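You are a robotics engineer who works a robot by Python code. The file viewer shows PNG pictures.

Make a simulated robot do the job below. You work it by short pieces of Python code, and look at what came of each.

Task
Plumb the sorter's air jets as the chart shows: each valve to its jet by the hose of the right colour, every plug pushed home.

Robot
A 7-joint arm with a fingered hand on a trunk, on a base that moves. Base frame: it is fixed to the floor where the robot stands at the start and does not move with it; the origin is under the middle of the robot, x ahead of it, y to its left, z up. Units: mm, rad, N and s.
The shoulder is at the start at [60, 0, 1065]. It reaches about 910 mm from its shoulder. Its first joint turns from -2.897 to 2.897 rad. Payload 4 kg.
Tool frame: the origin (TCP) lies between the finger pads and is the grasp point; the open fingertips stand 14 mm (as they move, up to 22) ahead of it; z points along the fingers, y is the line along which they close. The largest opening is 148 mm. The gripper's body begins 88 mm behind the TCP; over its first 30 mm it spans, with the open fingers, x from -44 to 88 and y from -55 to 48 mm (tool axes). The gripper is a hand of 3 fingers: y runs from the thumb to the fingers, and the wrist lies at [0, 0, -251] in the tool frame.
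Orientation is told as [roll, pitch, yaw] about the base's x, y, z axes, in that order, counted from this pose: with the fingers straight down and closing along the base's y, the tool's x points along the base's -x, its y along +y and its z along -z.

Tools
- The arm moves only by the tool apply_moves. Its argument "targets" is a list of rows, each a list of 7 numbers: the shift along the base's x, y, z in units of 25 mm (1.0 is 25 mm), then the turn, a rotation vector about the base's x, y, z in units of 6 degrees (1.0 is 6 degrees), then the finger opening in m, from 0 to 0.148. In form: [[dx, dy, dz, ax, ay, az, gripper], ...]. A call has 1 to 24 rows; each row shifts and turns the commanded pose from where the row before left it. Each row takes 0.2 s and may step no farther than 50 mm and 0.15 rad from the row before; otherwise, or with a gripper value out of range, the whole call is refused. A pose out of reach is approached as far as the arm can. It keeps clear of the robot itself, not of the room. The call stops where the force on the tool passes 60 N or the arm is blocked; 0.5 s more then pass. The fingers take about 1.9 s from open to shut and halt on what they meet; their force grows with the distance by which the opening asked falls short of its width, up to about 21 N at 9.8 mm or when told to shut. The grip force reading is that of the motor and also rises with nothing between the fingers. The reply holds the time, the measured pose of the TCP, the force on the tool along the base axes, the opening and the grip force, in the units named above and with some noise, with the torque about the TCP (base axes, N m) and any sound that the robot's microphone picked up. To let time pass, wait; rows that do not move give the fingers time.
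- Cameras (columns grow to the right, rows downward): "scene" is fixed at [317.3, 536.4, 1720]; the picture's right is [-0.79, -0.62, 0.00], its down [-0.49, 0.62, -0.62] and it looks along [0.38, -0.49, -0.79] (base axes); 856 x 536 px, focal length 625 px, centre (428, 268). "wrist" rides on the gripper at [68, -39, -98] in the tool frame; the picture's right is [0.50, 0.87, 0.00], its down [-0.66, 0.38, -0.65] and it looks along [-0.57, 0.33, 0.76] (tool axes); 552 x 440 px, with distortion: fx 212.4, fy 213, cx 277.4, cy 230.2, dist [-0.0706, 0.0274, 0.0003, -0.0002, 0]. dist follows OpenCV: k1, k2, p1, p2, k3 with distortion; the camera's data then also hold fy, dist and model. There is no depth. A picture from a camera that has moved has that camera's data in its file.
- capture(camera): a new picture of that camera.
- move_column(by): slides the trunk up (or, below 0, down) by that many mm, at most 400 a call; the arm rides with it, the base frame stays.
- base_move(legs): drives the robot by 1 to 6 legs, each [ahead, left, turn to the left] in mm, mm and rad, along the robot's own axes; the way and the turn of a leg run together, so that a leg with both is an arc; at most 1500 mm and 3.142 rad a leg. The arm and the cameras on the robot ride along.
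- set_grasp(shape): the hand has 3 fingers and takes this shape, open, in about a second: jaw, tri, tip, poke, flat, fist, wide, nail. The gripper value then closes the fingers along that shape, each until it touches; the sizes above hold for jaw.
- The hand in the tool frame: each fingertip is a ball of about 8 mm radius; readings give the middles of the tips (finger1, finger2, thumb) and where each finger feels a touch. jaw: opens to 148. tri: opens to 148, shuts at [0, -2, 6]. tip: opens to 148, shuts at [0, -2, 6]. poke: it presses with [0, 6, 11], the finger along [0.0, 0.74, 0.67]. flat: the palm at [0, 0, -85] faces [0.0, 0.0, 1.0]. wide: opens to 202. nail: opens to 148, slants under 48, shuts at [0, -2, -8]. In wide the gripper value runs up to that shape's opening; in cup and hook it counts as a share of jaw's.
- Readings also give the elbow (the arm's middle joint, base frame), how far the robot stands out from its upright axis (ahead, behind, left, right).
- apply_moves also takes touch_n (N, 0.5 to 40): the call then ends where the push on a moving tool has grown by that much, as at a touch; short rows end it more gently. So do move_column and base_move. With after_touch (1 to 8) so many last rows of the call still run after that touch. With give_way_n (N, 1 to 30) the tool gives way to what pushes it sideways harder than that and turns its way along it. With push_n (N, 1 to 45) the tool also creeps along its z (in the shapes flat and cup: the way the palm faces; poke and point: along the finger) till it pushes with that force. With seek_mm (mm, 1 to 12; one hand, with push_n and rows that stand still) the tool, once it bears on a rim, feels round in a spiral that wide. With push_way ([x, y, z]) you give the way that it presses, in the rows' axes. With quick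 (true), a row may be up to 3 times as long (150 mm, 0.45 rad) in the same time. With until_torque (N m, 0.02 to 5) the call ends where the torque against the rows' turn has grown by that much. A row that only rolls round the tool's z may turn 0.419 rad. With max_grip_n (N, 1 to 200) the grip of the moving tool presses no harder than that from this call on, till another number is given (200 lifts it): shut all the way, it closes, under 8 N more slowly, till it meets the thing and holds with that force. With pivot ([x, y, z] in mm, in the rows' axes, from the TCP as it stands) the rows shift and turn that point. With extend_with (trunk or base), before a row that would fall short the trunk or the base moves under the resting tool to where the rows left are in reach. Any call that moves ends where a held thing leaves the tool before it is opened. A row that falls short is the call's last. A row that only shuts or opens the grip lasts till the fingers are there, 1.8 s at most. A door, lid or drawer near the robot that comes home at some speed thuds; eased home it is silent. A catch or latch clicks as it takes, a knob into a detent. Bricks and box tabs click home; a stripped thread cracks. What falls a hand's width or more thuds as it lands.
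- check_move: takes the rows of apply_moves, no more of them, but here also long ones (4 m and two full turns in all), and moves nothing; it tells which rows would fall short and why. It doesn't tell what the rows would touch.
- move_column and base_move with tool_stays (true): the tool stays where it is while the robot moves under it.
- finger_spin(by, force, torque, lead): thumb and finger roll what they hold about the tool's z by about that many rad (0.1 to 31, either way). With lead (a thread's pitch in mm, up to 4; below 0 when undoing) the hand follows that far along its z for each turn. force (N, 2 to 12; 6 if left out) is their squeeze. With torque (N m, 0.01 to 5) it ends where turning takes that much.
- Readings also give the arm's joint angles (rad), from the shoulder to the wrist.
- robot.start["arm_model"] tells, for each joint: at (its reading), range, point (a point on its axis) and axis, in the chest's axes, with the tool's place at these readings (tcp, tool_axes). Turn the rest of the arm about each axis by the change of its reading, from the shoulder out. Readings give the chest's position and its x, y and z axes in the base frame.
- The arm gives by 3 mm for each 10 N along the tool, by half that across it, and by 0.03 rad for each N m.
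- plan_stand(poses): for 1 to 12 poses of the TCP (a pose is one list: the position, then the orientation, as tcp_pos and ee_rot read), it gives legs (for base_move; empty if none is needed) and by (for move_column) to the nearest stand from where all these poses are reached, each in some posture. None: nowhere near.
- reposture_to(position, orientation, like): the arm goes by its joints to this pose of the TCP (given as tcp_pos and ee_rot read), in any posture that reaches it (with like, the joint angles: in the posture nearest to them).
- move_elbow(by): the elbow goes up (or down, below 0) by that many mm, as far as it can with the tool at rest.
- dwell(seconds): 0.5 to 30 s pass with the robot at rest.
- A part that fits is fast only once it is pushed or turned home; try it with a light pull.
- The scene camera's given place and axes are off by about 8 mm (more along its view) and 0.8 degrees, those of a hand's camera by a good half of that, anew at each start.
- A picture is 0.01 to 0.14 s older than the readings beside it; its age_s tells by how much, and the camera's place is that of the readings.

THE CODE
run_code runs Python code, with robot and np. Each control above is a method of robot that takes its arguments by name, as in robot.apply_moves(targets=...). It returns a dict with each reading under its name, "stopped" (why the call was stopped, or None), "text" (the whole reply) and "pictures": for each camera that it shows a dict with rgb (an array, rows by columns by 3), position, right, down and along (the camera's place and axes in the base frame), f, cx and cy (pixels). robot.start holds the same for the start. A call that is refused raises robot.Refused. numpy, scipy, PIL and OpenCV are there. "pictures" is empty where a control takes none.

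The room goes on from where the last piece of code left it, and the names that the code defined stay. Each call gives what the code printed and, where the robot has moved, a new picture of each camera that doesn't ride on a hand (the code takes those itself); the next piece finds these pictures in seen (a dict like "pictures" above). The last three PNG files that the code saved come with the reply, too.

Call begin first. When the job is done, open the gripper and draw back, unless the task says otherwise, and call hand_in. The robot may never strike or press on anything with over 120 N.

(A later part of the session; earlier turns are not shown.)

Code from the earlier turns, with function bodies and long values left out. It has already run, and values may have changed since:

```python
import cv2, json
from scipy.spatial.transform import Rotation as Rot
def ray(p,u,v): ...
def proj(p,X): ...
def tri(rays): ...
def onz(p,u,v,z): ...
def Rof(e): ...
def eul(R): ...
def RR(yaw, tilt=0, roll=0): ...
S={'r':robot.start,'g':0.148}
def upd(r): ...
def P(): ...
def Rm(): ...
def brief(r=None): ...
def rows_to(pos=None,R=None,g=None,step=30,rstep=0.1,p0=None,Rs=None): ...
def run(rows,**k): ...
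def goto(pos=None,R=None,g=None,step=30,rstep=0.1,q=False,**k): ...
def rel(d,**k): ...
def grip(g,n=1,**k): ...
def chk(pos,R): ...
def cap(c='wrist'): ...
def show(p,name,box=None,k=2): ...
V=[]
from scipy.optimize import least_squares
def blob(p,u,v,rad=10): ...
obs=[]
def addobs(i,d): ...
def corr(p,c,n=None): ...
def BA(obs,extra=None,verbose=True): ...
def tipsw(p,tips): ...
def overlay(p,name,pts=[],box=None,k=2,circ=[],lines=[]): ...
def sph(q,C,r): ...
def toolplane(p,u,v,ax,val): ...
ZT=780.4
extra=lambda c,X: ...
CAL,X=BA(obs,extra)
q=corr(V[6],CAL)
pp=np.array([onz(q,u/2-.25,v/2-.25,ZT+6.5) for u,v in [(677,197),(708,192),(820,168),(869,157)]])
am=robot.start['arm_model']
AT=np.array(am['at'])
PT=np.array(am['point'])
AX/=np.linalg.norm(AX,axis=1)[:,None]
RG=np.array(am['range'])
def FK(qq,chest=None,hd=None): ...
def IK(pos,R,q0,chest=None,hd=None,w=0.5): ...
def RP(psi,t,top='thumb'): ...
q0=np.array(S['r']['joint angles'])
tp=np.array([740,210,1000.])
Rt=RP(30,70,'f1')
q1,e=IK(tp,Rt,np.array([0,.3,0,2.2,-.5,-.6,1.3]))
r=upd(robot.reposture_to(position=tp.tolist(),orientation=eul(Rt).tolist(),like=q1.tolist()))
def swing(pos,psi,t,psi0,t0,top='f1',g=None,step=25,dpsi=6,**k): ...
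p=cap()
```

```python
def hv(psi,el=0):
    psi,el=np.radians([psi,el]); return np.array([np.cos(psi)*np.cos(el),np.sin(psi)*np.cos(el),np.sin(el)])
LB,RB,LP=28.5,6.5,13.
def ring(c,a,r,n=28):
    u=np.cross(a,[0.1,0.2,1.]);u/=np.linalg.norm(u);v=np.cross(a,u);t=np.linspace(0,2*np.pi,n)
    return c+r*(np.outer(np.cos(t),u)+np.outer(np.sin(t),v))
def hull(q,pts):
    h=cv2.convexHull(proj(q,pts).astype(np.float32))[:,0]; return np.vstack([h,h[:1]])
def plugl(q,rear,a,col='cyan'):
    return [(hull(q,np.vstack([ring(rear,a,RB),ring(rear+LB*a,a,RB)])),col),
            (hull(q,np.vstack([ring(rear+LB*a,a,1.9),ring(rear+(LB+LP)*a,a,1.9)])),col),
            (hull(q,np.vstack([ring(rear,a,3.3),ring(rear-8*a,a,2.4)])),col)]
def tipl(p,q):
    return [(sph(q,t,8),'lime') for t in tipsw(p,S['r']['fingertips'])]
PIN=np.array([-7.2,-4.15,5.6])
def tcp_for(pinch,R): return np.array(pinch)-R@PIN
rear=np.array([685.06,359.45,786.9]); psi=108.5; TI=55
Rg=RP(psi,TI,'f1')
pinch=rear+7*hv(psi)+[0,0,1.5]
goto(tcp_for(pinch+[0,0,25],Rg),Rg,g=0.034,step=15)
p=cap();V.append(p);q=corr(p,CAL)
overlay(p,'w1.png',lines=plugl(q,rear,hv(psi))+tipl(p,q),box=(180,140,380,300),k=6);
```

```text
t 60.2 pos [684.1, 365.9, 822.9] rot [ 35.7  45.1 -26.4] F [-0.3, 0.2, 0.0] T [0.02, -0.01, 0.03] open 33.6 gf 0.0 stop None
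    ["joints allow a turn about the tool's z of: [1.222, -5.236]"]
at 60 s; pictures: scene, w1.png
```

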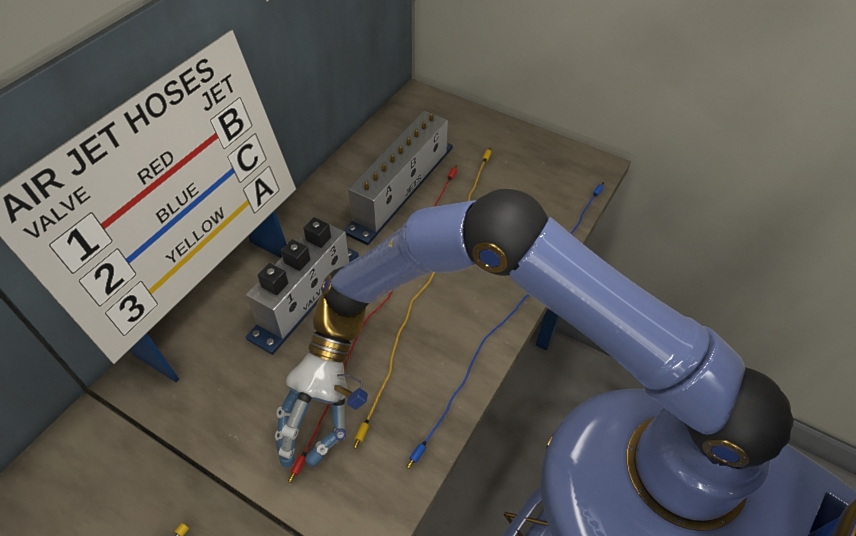

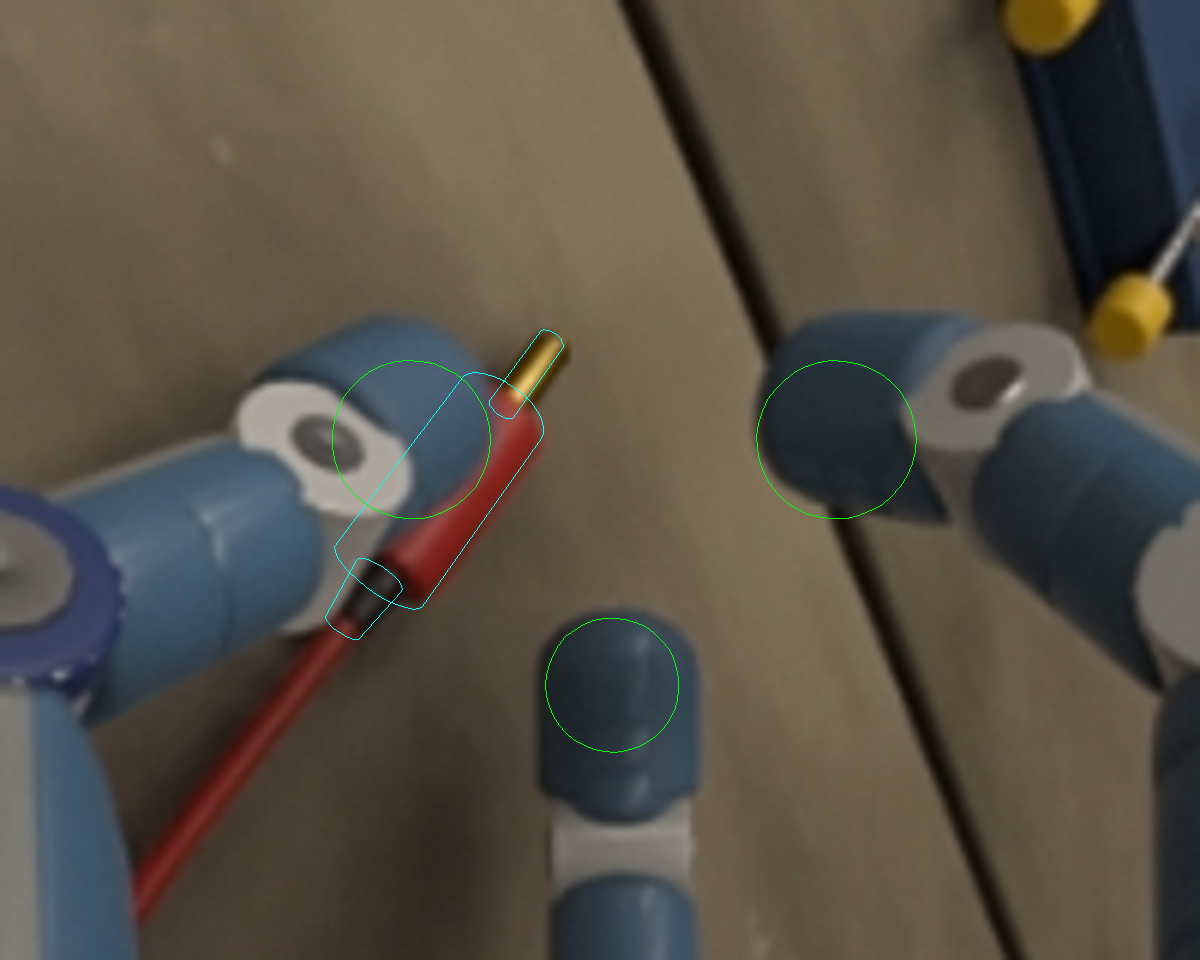

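```python
def tinfo(r=None):
    r=r or S['r']; print('tips',r['fingertips'],'touch',r.get('touch'),'meanF',r.get('mean force'))
goto(tcp_for(pinch+[0,0,8],Rg),Rg,g=0.028,step=8)
r=goto(tcp_for(pinch+[0,0,-4],Rg),Rg,step=1.5,touch_n=2); tinfo()
print(tipsw({'R':Rm(),'tcp':P()},r['fingertips']))
p=cap();q=corr(p,CAL)
overlay(p,'w1.png',lines=plugl(q,rear,hv(psi))+tipl(p,q),box=(180,140,380,300),k=6);
show(cap('scene'),'s1.png',(240,400,380,510),7)
```

```text
t 61.2 pos [683.2, 367.6, 807.0] rot [ 34.9  45.4 -26.7] F [0.5, 0.5, -0.5] T [0.03, 0.02, 0.0] open 27.2 gf 0.1 stop None
    ["joints allow a turn about the tool's z of: [1.222, -5.061]"]
t 62.8 pos [682.4, 368.2, 801.3] rot [ 35.6  45.2 -26.2] F [0.0, -0.4, 1.4] T [-0.03, 0.04, 0.02] open 27.0 gf 0.0 stop stopped in row 6: the force on the tool changed by as much as was asked; the commanded pose now lies on the row's line, as far along as the tool got
    ['touch: [-, -, [-4.6, -24.6, 14.2]]', "joints allow a turn about the tool's z of: [1.222, -5.061]", "stopped in row 6: the force on the tool changed by as much as was asked; the commanded pose now lies on the row's line, as far along as the tool got"]
tips [[19.5, 10.6, 6.0], [-19.2, 11.3, 5.8], [0.5, -21.5, 5.8]] touch [None, None, [-4.6, -24.6, 14.2]] meanF None
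[[676.26 384.73 816.05]
 [701.28 372.9  788.99]
 [664.88 361.12 789.51]]
at 63 s; pictures: scene, w1.png, s1.png
```

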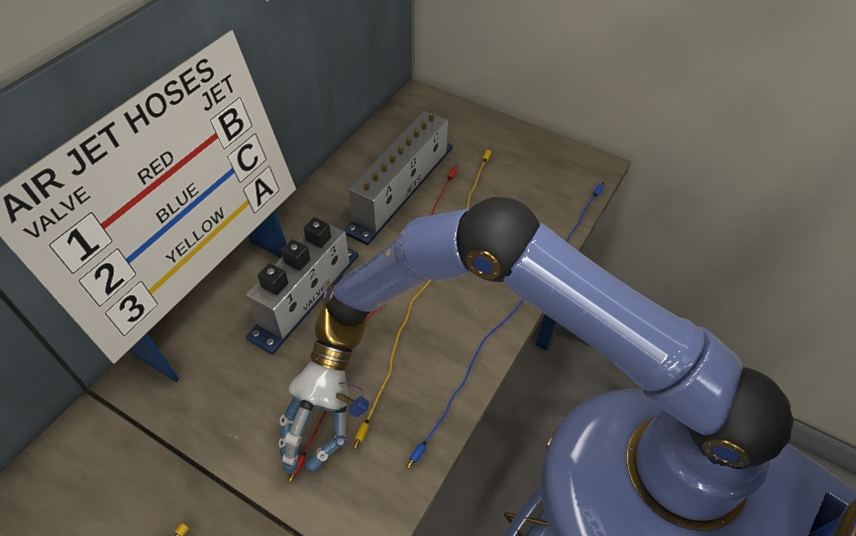

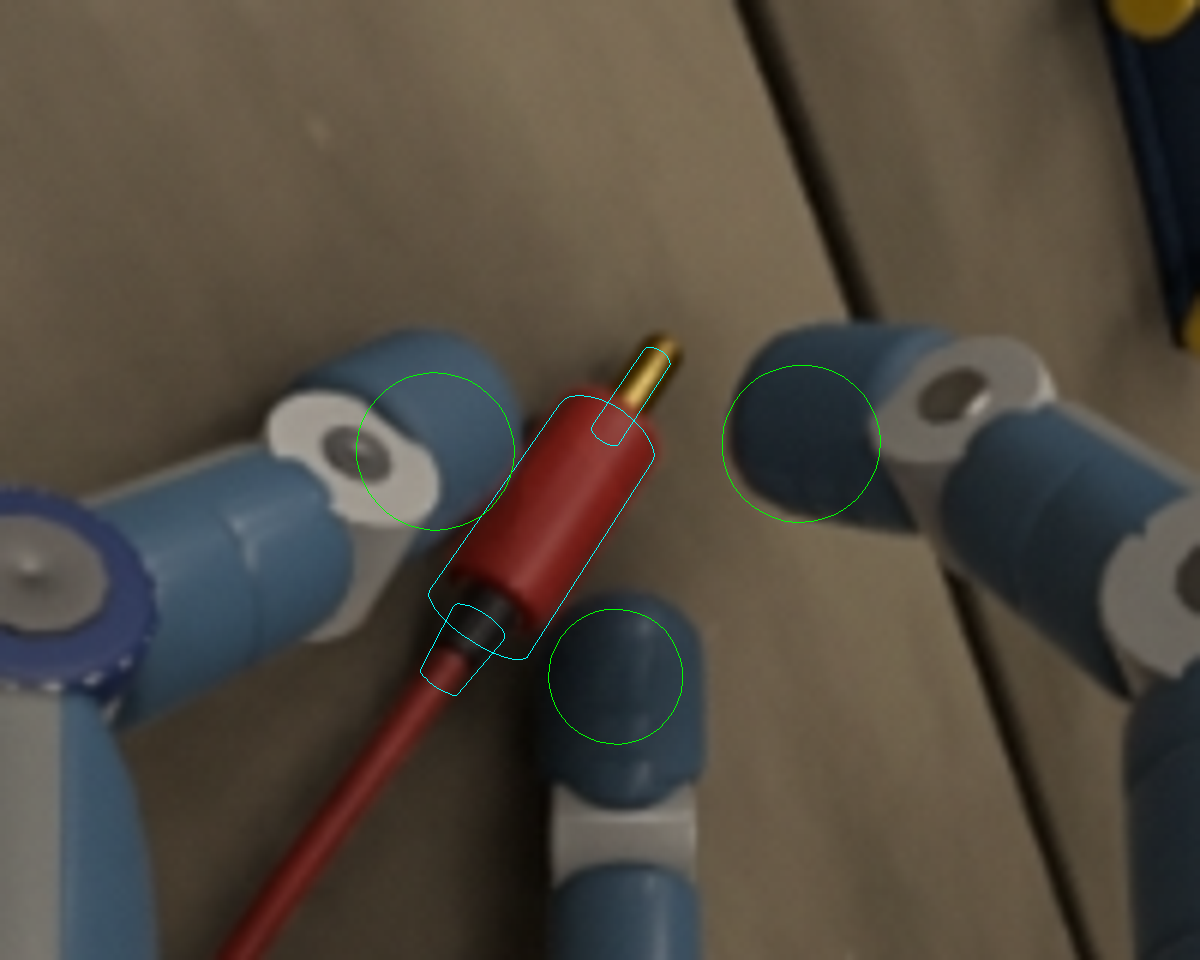

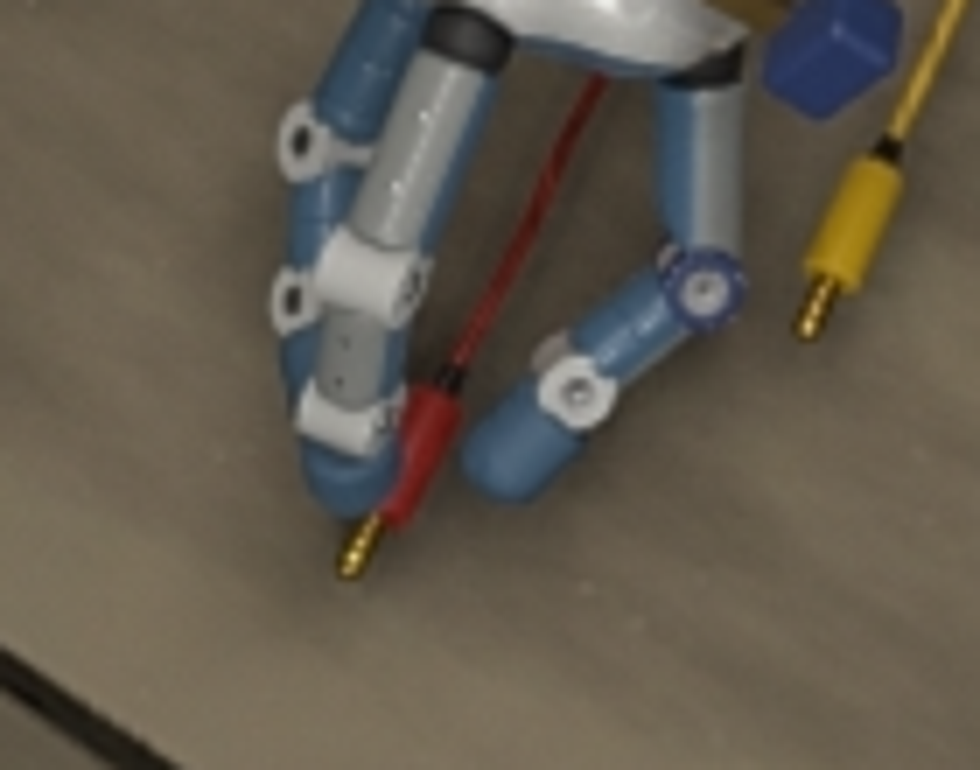

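```python
def look(name='w1.png',L=None,box=(200,150,360,290),k=6):
    p=cap();q=corr(p,CAL); overlay(p,name,lines=(L(q) if L else []),box=box,k=k); return p,q
r=run([[0,0,0,0,0,0,.021],[0,0,-1.2/25,0,0,0,.021],[0,0,0,0,0,0,.021],[0,0,0,0,0,0,.021]]);brief();tinfo()
r=run([[0,0,-.8/25,0,0,0,.015],[0,0,0,0,0,0,.015],[0,0,0,0,0,0,.015]]);brief();tinfo()
look('w1.png')
r=grip(.008,2);tinfo()
print(tipsw({'R':Rm(),'tcp':P()},r['fingertips']))
look('w2.png');
```

```text
t 64.6 pos [682.4, 367.7, 800.0] rot [ 35.6  45.3 -26.3] F [-0.5, -0.3, 0.2] T [-0.02, -0.04, 0.01] open 20.3 gf 0.1 stop stopped in row 4: the held thing left the tool; the commanded pose is now the measured one
    ['mean force: [0.51, 0.15, 1.37]', "joints allow a turn about the tool's z of: [1.222, -5.061]", 'stopped in row 4: the held thing left the tool; the commanded pose is now the measured one']
tips [[16.0, 8.9, 6.0], [-17.3, 8.7, 5.1], [0.5, -18.7, 6.0]] touch None meanF [0.51, 0.15, 1.37]
t 66.1 pos [682.5, 367.7, 800.0] rot [ 35.6  45.3 -26.3] F [0.6, -0.4, -0.4] T [-0.01, 0.02, 0.0] open 14.5 gf 0.8 stop None
    ['mean force: [0.54, -0.19, -0.11]', 'touch: [-, [-11.8, 0.9, 5.9], [-3.8, -9.1, 7.2]]', "joints allow a turn about the tool's z of: [1.222, -5.061]"]
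tips [[11.1, 5.9, 4.7], [-14.0, 7.9, 5.5], [0.6, -15.6, 6.4]] touch [None, [-11.8, 0.9, 5.9], [-3.8, -9.1, 7.2]] meanF [0.54, -0.19, -0.11]
t 67.2 pos [684.4, 367.5, 802.4] rot [ 35.7  45.2 -26.2] F [1.9, 0.5, 2.9] T [0.02, 0.0, 0.01] open 12.8 gf 6.9 stop None
    ['mean force: [0.4, 0.12, 1.28]', 'touch: [-, [-9.1, 3.5, 7.1], [-5.0, -7.1, 6.3]]', "joints allow a turn about the tool's z of: [1.222, -5.061]"]
tips [[7.3, 4.0, 3.4], [-8.5, 7.8, 3.4], [0.3, -12.3, 4.9]] touch [None, [-9.1, 3.5, 7.1], [-5.0, -7.1, 6.3]] meanF [0.4, 0.12, 1.28]
[[681.82 374.6  807.28]
 [694.58 371.76 797.63]
 [673.96 364.69 794.75]]
at 67 s; pictures: scene, w1.png, w2.png
```

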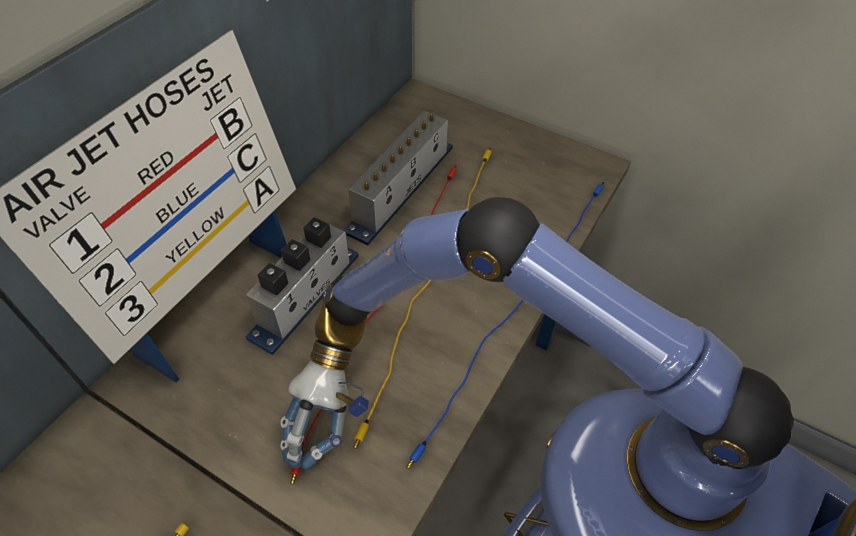

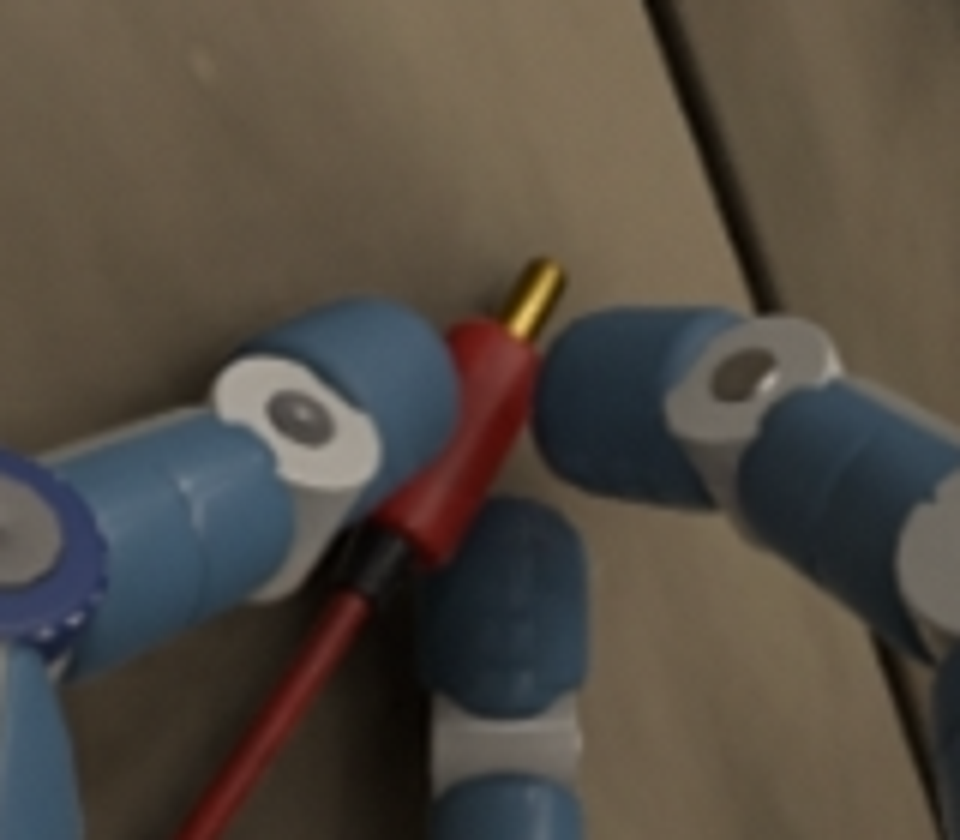

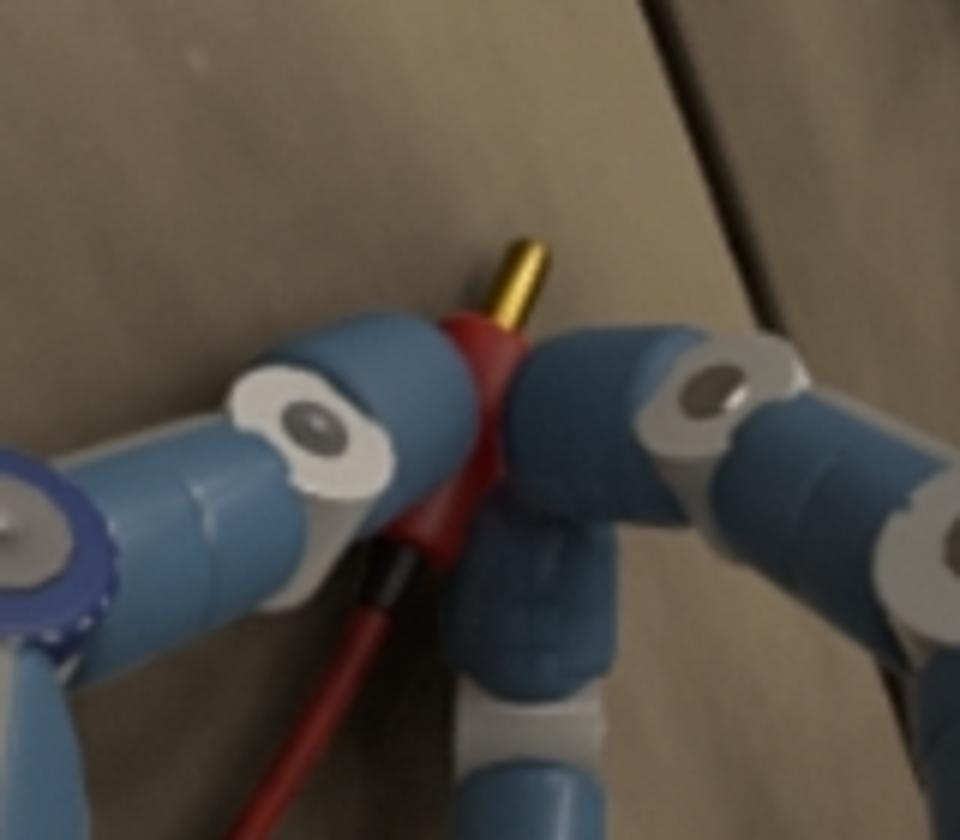

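```python
def mv(d,n=1,g=None,rv=(0,0,0),hold=0,**k):
    g=S['g'] if g is None else g
    rows=[[*map(float,np.array(d)/n/25),*map(float,np.array(rv)/n/6),g]]*n+[[0,0,0,0,0,0,g]]*hold
    r=run(rows,**k);brief(r);tinfo(r);return r
show(cap('scene'),'s1.png',(240,400,380,510),7)
mv([0,0,12],4,hold=2)
look('w1.png');show(cap('scene'),'s2.png',(240,400,380,510),7)
```

```text
t 68.6 pos [684.4, 367.2, 808.0] rot [ 35.6  45.2 -26.2] F [-0.6, 0.6, 0.5] T [-0.04, -0.04, 0.02] open 8.2 gf 0.0 stop stopped in row 5: the held thing left the tool; the commanded pose is now the measured one
    ["joints allow a turn about the tool's z of: [1.222, -5.061]", 'stopped in row 5: the held thing left the tool; the commanded pose is now the measured one']
tips [[9.3, 5.4, 5.7], [-9.9, 6.5, 6.1], [0.5, -11.7, 6.1]] touch None meanF None
at 69 s; pictures: scene, s1.png, w1.png, s2.png
```

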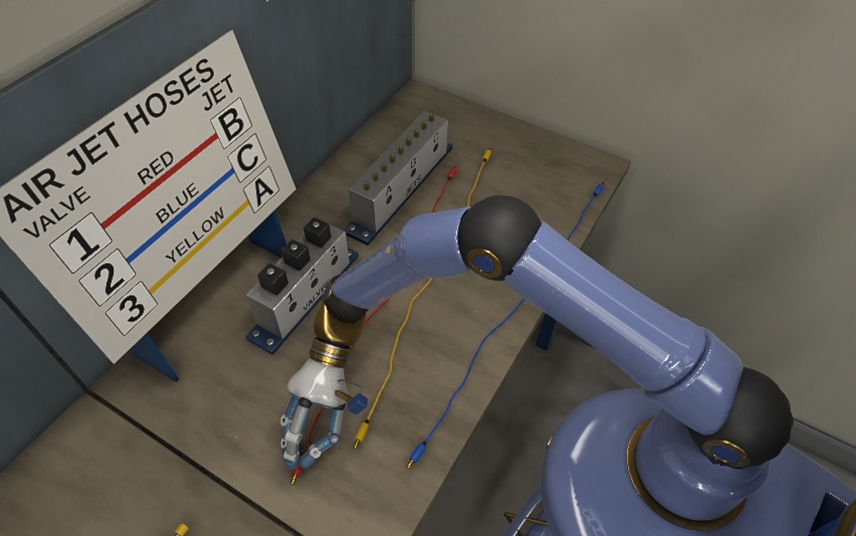

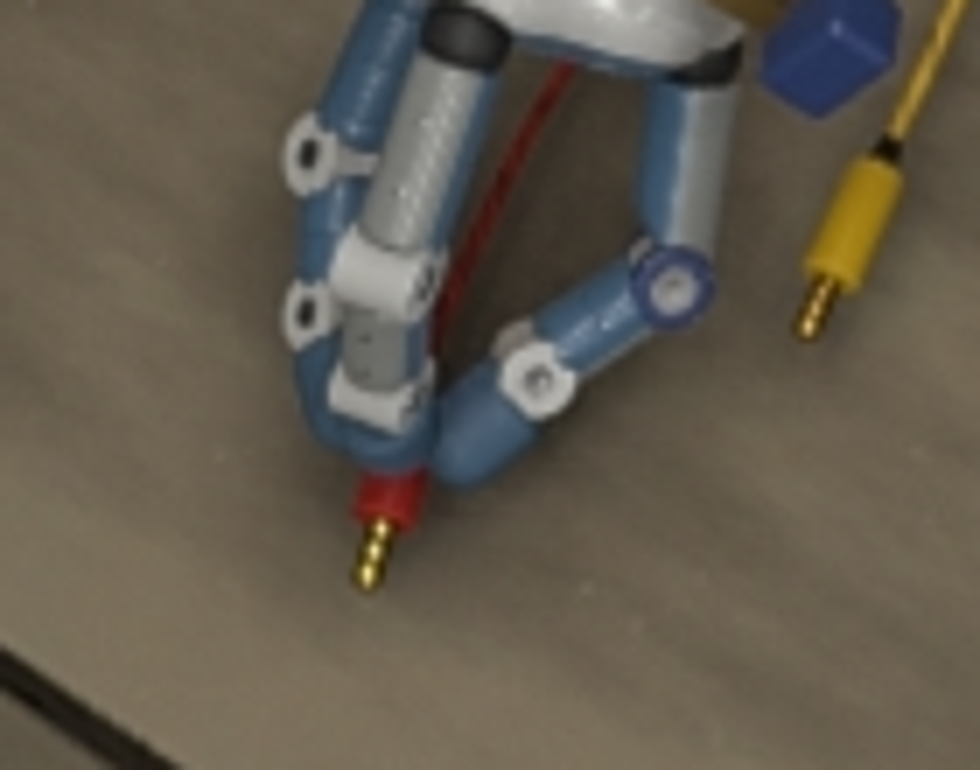

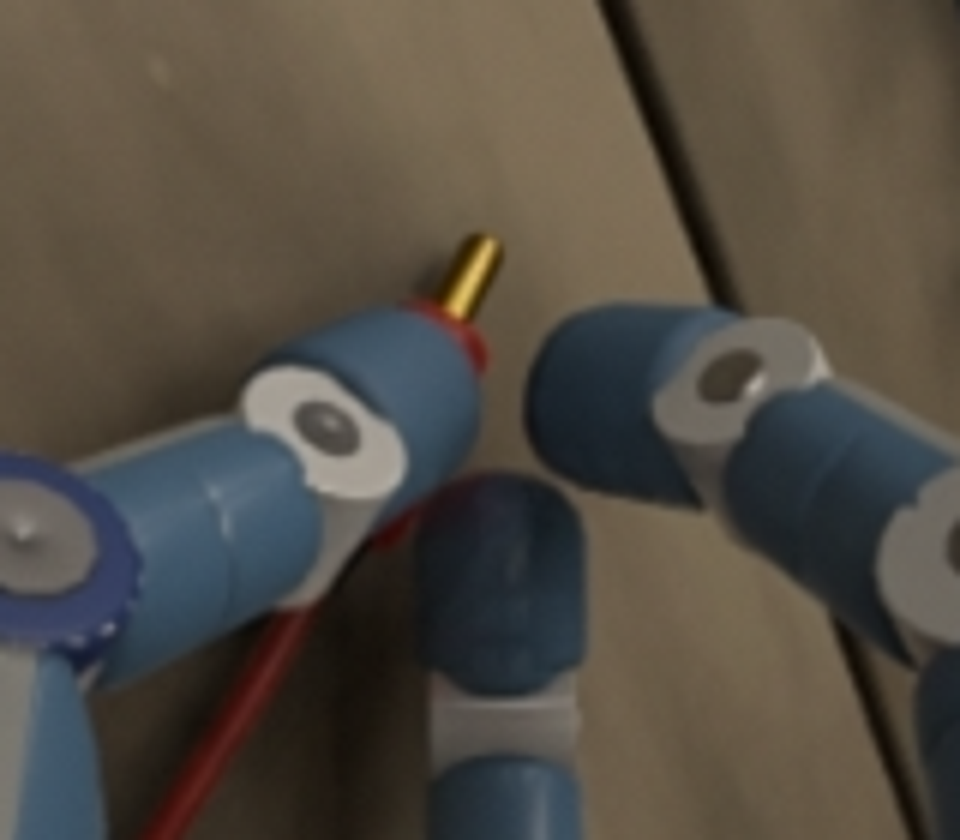

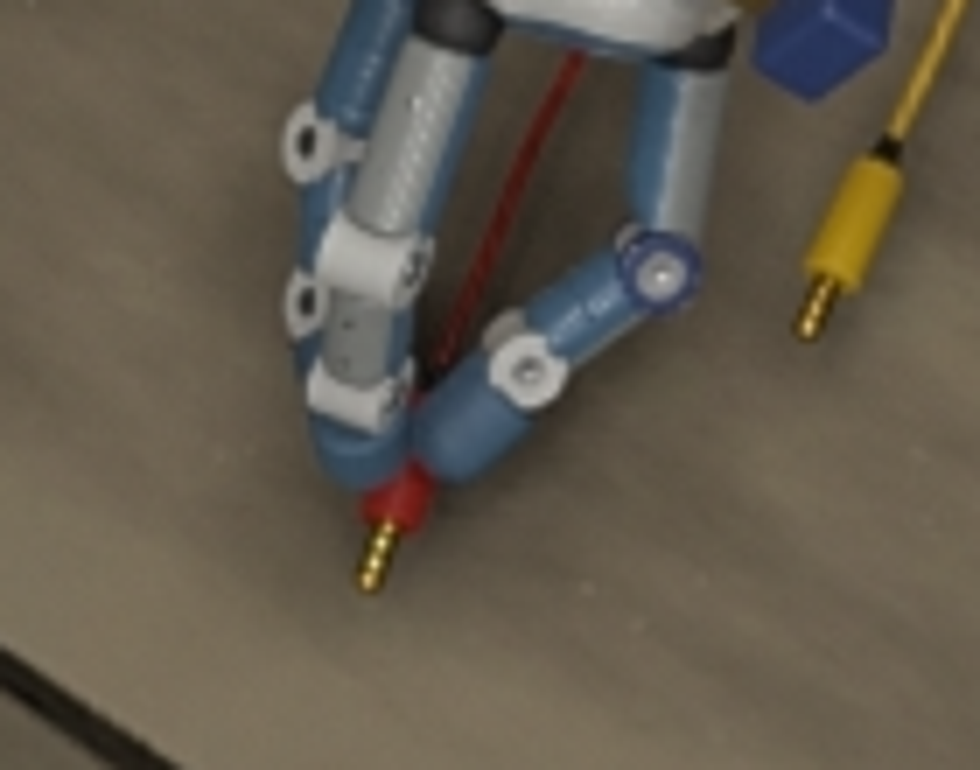

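```python
def colmask(rgb,col):
    f=rgb.astype(float); r,g,b=f[...,0],f[...,1],f[...,2]; s=r+g+b+1
    if col=='red': return np.clip(((r-g)/s-0.12)/0.2,0,1)
    if col=='yellow': return np.clip(((g-b)/s-0.12)/0.14,0,1)
    if col=='blue': return np.clip(((b-g)/s-0.12)/0.12,0,1)
def render(q,pts,box,k=4):
    m=np.zeros(((box[3]-box[1])*k,(box[2]-box[0])*k),np.uint8)
    h=(hull(q,pts)-[box[0],box[1]]+.5)*k-.5
    cv2.fillConvexPoly(m,np.round(h*16).astype(np.int32),255,cv2.LINE_8,4)
    return cv2.resize(m,None,fx=1/k,fy=1/k,interpolation=cv2.INTER_AREA)/255.
from scipy.optimize import minimize
def fit_table(p,col,rear,psi,name='w1.png',z=None):
    q=corr(p,CAL); z=ZT+6.5 if z is None else z
    c=proj(q,np.r_[rear[:2],z]+14*hv(psi)).astype(int); box=(max(c[0]-55,0),max(c[1]-55,0),min(c[0]+55,552),min(c[1]+55,440))
    M=colmask(p['rgb'],col)[box[1]:box[3],box[0]:box[2]]
    def f(x):
        a=hv(x[2]);r0=np.r_[x[:2],z]-14*a
        m=render(q,np.vstack([ring(r0,a,RB),ring(r0+LB*a,a,RB)]),box)
        return -(m*(2*M-1)).sum()
    c0=np.array(rear[:2])+14*hv(psi)[:2]
    st=min(([c0[0]+i,c0[1]+j,psi] for i in range(-15,16,3) for j in range(-15,16,3)),key=f)
    for sc in (1,.4):
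        o=minimize(f,st,method='Nelder-Mead',options=dict(initial_simplex=np.vstack([st,st+np.diag([3,3,10])*sc]),xatol=.03,fatol=.03)); st=o.x
    a=hv(o.x[2]);r0=np.r_[o.x[:2],z]-14*a
    overlay(p,name,lines=plugl(q,r0,a),box=box,k=7); print('rear',r0,'psi',round(o.x[2],1),'score',round(-o.fun))
    return r0,o.x[2]
mv([0,0,15],2,g=0.05)
goto(P()+[0,0,0]-35*hv(108.5),g=0.06)
rear,psi=fit_table(cap(),'red',rear,102)
```

```text
t 69.4 pos [683.9, 366.7, 822.8] rot [ 35.6  45.3 -26.3] F [-0.2, -0.1, -0.7] T [0.0, 0.0, -0.02] open 48.7 gf 0.0 stop None
    ["joints allow a turn about the tool's z of: [1.222, -5.236]"]
tips [[28.5, 16.4, 6.2], [-28.5, 16.9, 4.8], [0.0, -32.0, 6.0]] touch None meanF None
t 70.1 pos [696.6, 334.6, 824.0] rot [ 35.8  45.2 -26.4] F [0.0, -0.9, -0.3] T [0.01, 0.01, 0.03] open 60.0 gf 0.0 stop None
    ["joints allow a turn about the tool's z of: [1.222, -5.061]"]
rear [684.03 362.35 786.9 ] psi 117.2 score 442
at 70 s; pictures: scene, w1.png
```

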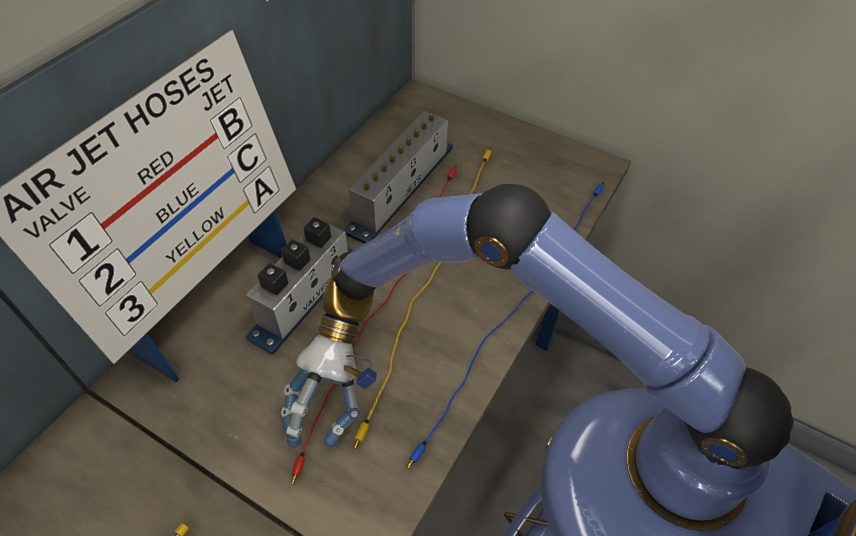

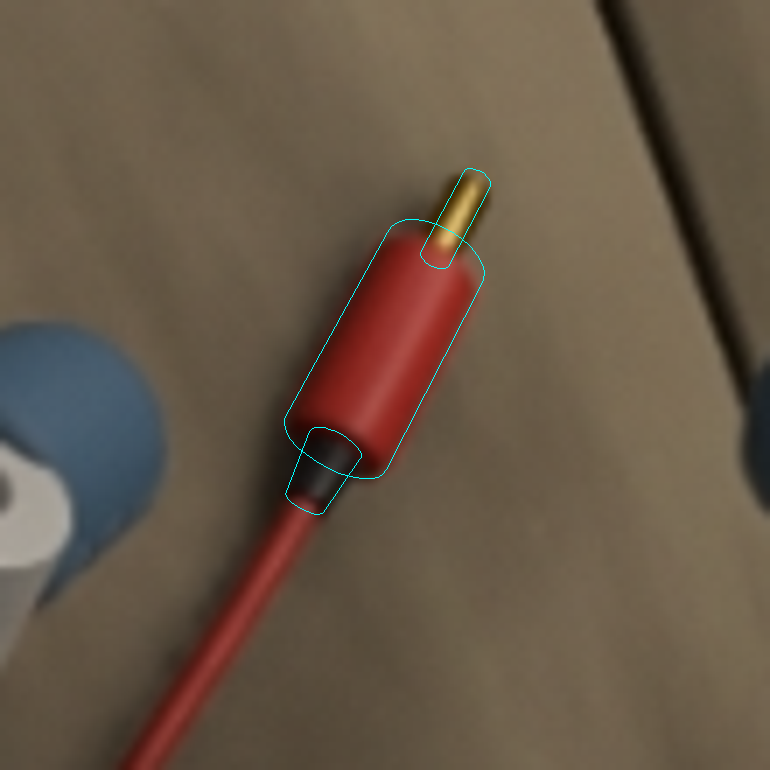

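```python
Rd=RR(psi-180); ctr=rear+14*hv(psi)
tg=ctr-Rd@[0,-4.5,0]; tg[2]=ZT+14.5
chk(tg+[0,0,30],Rd)
goto(tg+[0,0,35],Rd,g=0.034,step=15,rstep=.09); print(S['r']['joint angles'])
rear,psi=fit_table(cap(),'red',rear,psi)
```

```text
every row is in reach
fingertips at the last pose, as now bent (base frame): [[682.0, 414.0, 818.0], [712.0, 357.0, 818.0], [646.0, 359.0, 818.0]]
t 72.9 pos [680.6, 377.5, 828.9] rot [  0.   -0.1 -62.9] F [0.9, 0.5, 0.2] T [-0.04, -0.02, -0.03] open 35.4 gf 0.0 stop None
    ["joints allow a turn about the tool's z of: [0.349, -6.109]"]
[-1.047, 0.991, -0.73, 1.407, -2.429, -1.018, 2.834]
rear [685.94 361.98 786.9 ] psi 118.2 score 566
at 73 s; pictures: scene, w1.png
```

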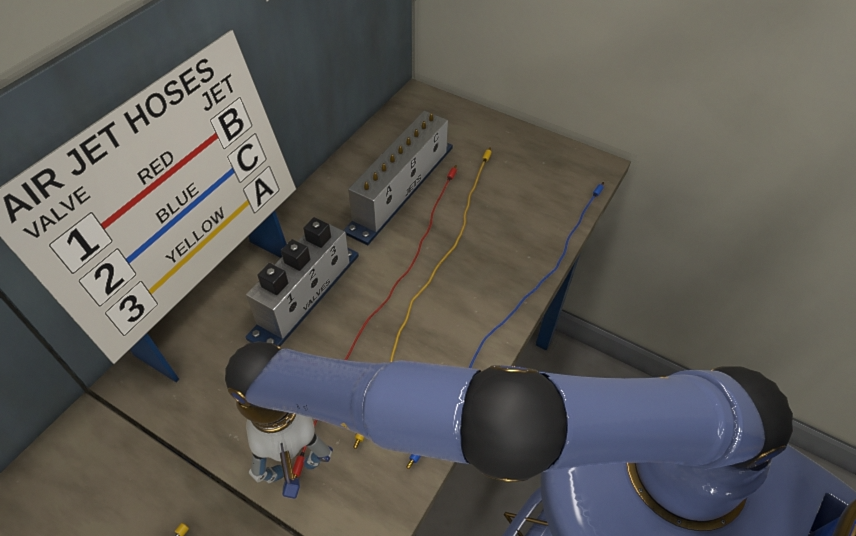

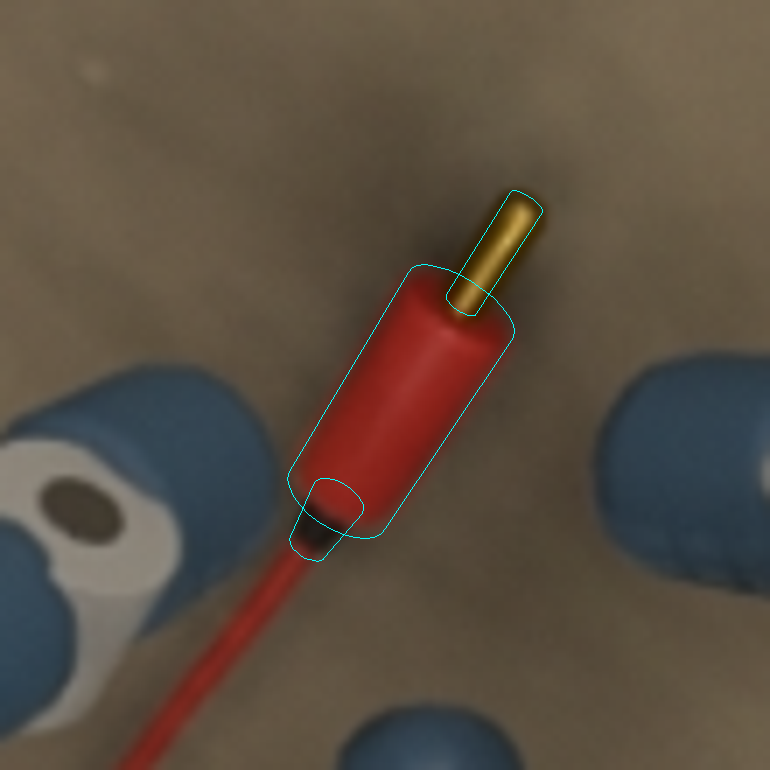

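```python
Rd=RR(psi-180); ctr=rear+14*hv(psi)
tg=ctr-Rd@[0,-5.5,0]; tg[2]=ZT+14.5
goto(tg+[0,0,6],Rd,step=10)
mv([0,0,-10],8,touch_n=2)
look('w1.png')
r=run([[0,0,0,0,0,0,0.]]*3,max_grip_n=5);brief();tinfo()
look('w2.png')
r=upd(robot.dwell(seconds=2));brief();tinfo()
look('w3.png');
```

```text
t 73.9 pos [683.5, 374.8, 799.8] rot [ -0.2  -0.1 -61.9] F [0.0, 1.7, -0.1] T [0.0, 0.02, 0.0] open 35.4 gf 0.0 stop None
    ["joints allow a turn about the tool's z of: [0.349, -5.934]"]
t 75.9 pos [684.3, 375.8, 794.9] rot [ -0.1  -0.1 -61.9] F [0.1, 0.5, 1.7] T [0.04, 0.0, 0.0] open 35.4 gf 0.0 stop stopped in row 8: the force on the tool changed by as much as was asked; the commanded pose now lies on the row's line, as far along as the tool got
    ['touch: [[20.2, 11.4, 14.7], -, -]', "joints allow a turn about the tool's z of: [0.349, -5.934]", "stopped in row 8: the force on the tool changed by as much as was asked; the commanded pose now lies on the row's line, as far along as the tool got"]
tips [[21.6, 11.8, 6.4], [-20.8, 12.7, 5.9], [-1.0, -25.3, 4.9]] touch [[20.2, 11.4, 14.7], None, None] meanF None
t 77.6 pos [683.9, 375.9, 795.2] rot [ -0.2  -0.2 -61.9] F [-0.4, 0.2, 2.3] T [-0.02, 0.02, 0.0] open 17.3 gf 3.0 stop None
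    ['mean force: [0.01, 0.3, 1.16]', 'touch: [[7.7, 3.0, 5.6], [-9.4, 0.3, 7.3], [-0.8, -11.8, 6.4]]', "joints allow a turn about the tool's z of: [0.349, -5.934]"]
tips [[12.5, 7.7, 5.0], [-9.9, 6.6, 5.4], [-0.1, -16.6, 6.7]] touch [[7.7, 3.0, 5.6], [-9.4, 0.3, 7.3], [-0.8, -11.8, 6.4]] meanF [0.01, 0.3, 1.16]
t 79.6 pos [684.0, 376.1, 795.2] rot [ -0.2  -0.2 -61.9] F [-1.5, -0.3, 1.8] T [0.01, 0.0, 0.01] open 18.1 gf 3.1 stop None
    ['mean force: [-0.04, 0.09, 1.02]', 'touch: [[7.5, 1.7, 5.6], [-10.4, 0.9, 5.8], [-1.2, -12.5, 7.2]]']
tips [[12.5, 7.0, 4.9], [-12.3, 6.3, 5.4], [-0.2, -17.5, 6.0]] touch [[7.5, 1.7, 5.6], [-10.4, 0.9, 5.8], [-1.2, -12.5, 7.2]] meanF [-0.04, 0.09, 1.02]
at 80 s; pictures: scene, w1.png, w2.png, w3.png
```

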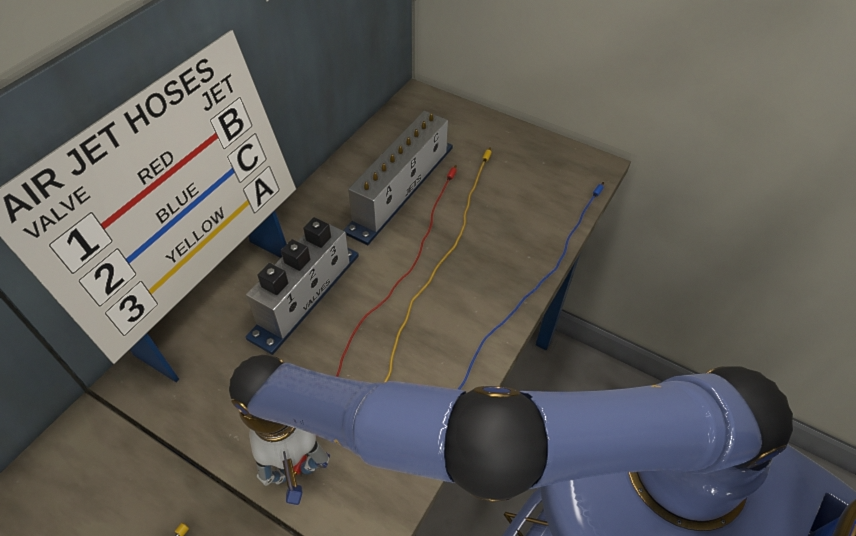

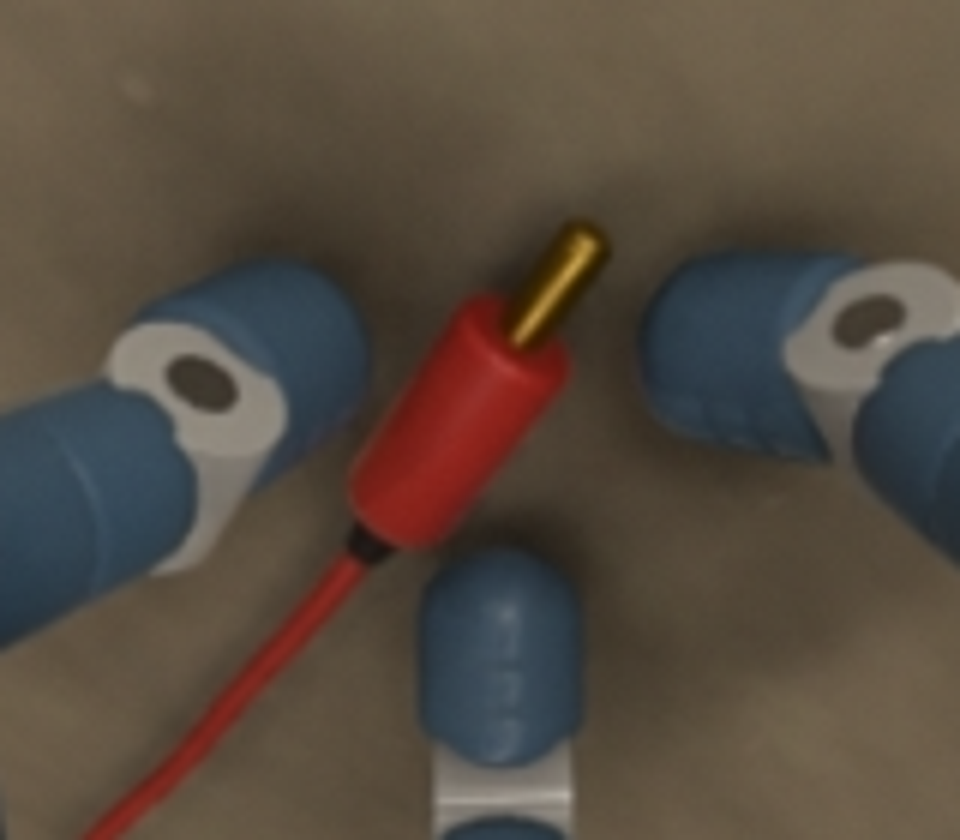

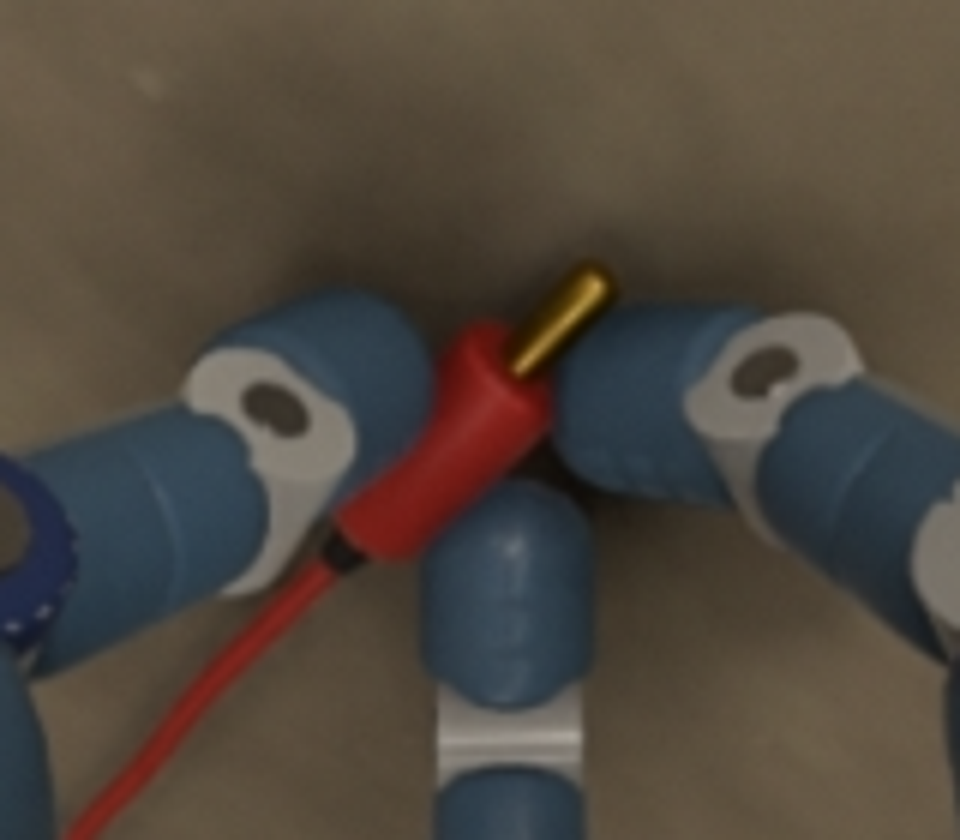

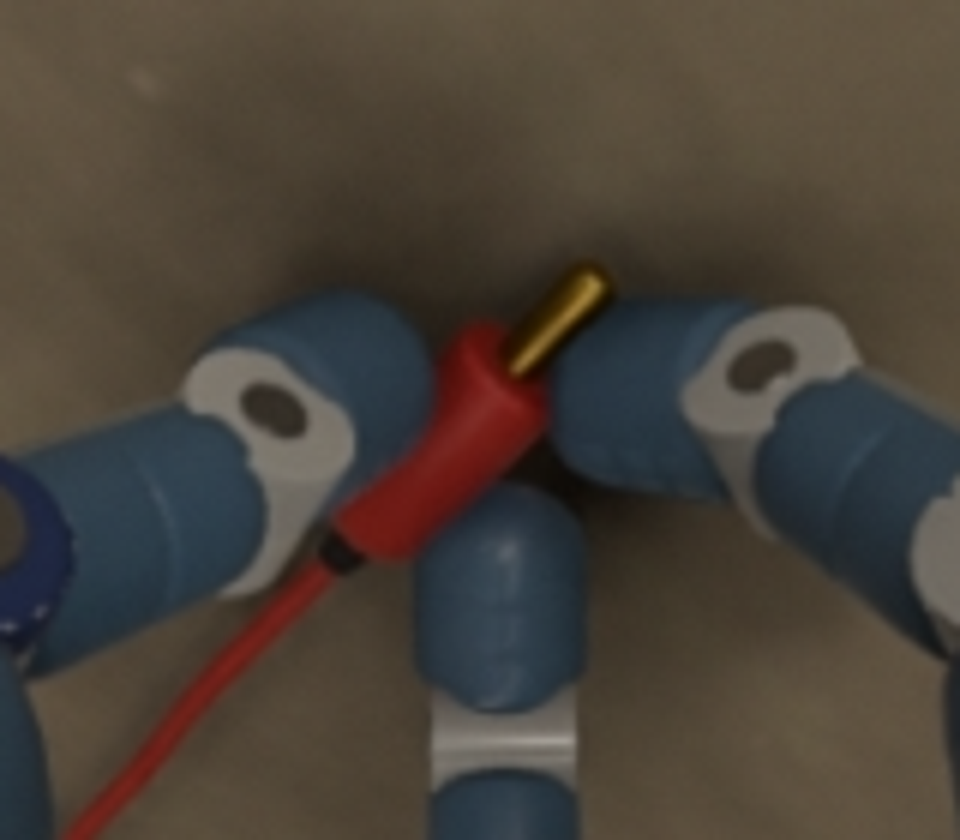

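```python
mv([0,0,15],5,hold=2)
look('w1.png')
r=upd(robot.dwell(seconds=4));brief();tinfo()
look('w2.png');
```

```text
t 81.0 pos [684.3, 375.6, 807.5] rot [ -0.2  -0.2 -61.9] F [-0.1, 0.0, -0.3] T [-0.02, 0.01, 0.0] open 7.8 gf 0.1 stop stopped in row 6: the held thing left the tool; the commanded pose is now the measured one
    ["joints allow a turn about the tool's z of: [0.349, -5.934]", 'stopped in row 6: the held thing left the tool; the commanded pose is now the measured one']
tips [[9.0, 5.1, 6.3], [-10.2, 5.0, 6.5], [0.0, -11.3, 6.8]] touch None meanF None
t 85.1 pos [685.0, 375.7, 807.2] rot [ -0.2  -0.2 -61.9] F [-0.5, 0.4, 1.7] T [0.01, 0.01, 0.03] open 0.5 gf 2.5 stop None
    ['mean force: [-0.45, 0.12, 0.94]']
tips [[5.6, 2.9, 6.6], [-6.8, 3.6, 5.4], [-0.3, -7.9, 6.4]] touch None meanF [-0.45, 0.12, 0.94]
at 85 s; pictures: scene, w1.png, w2.png
```

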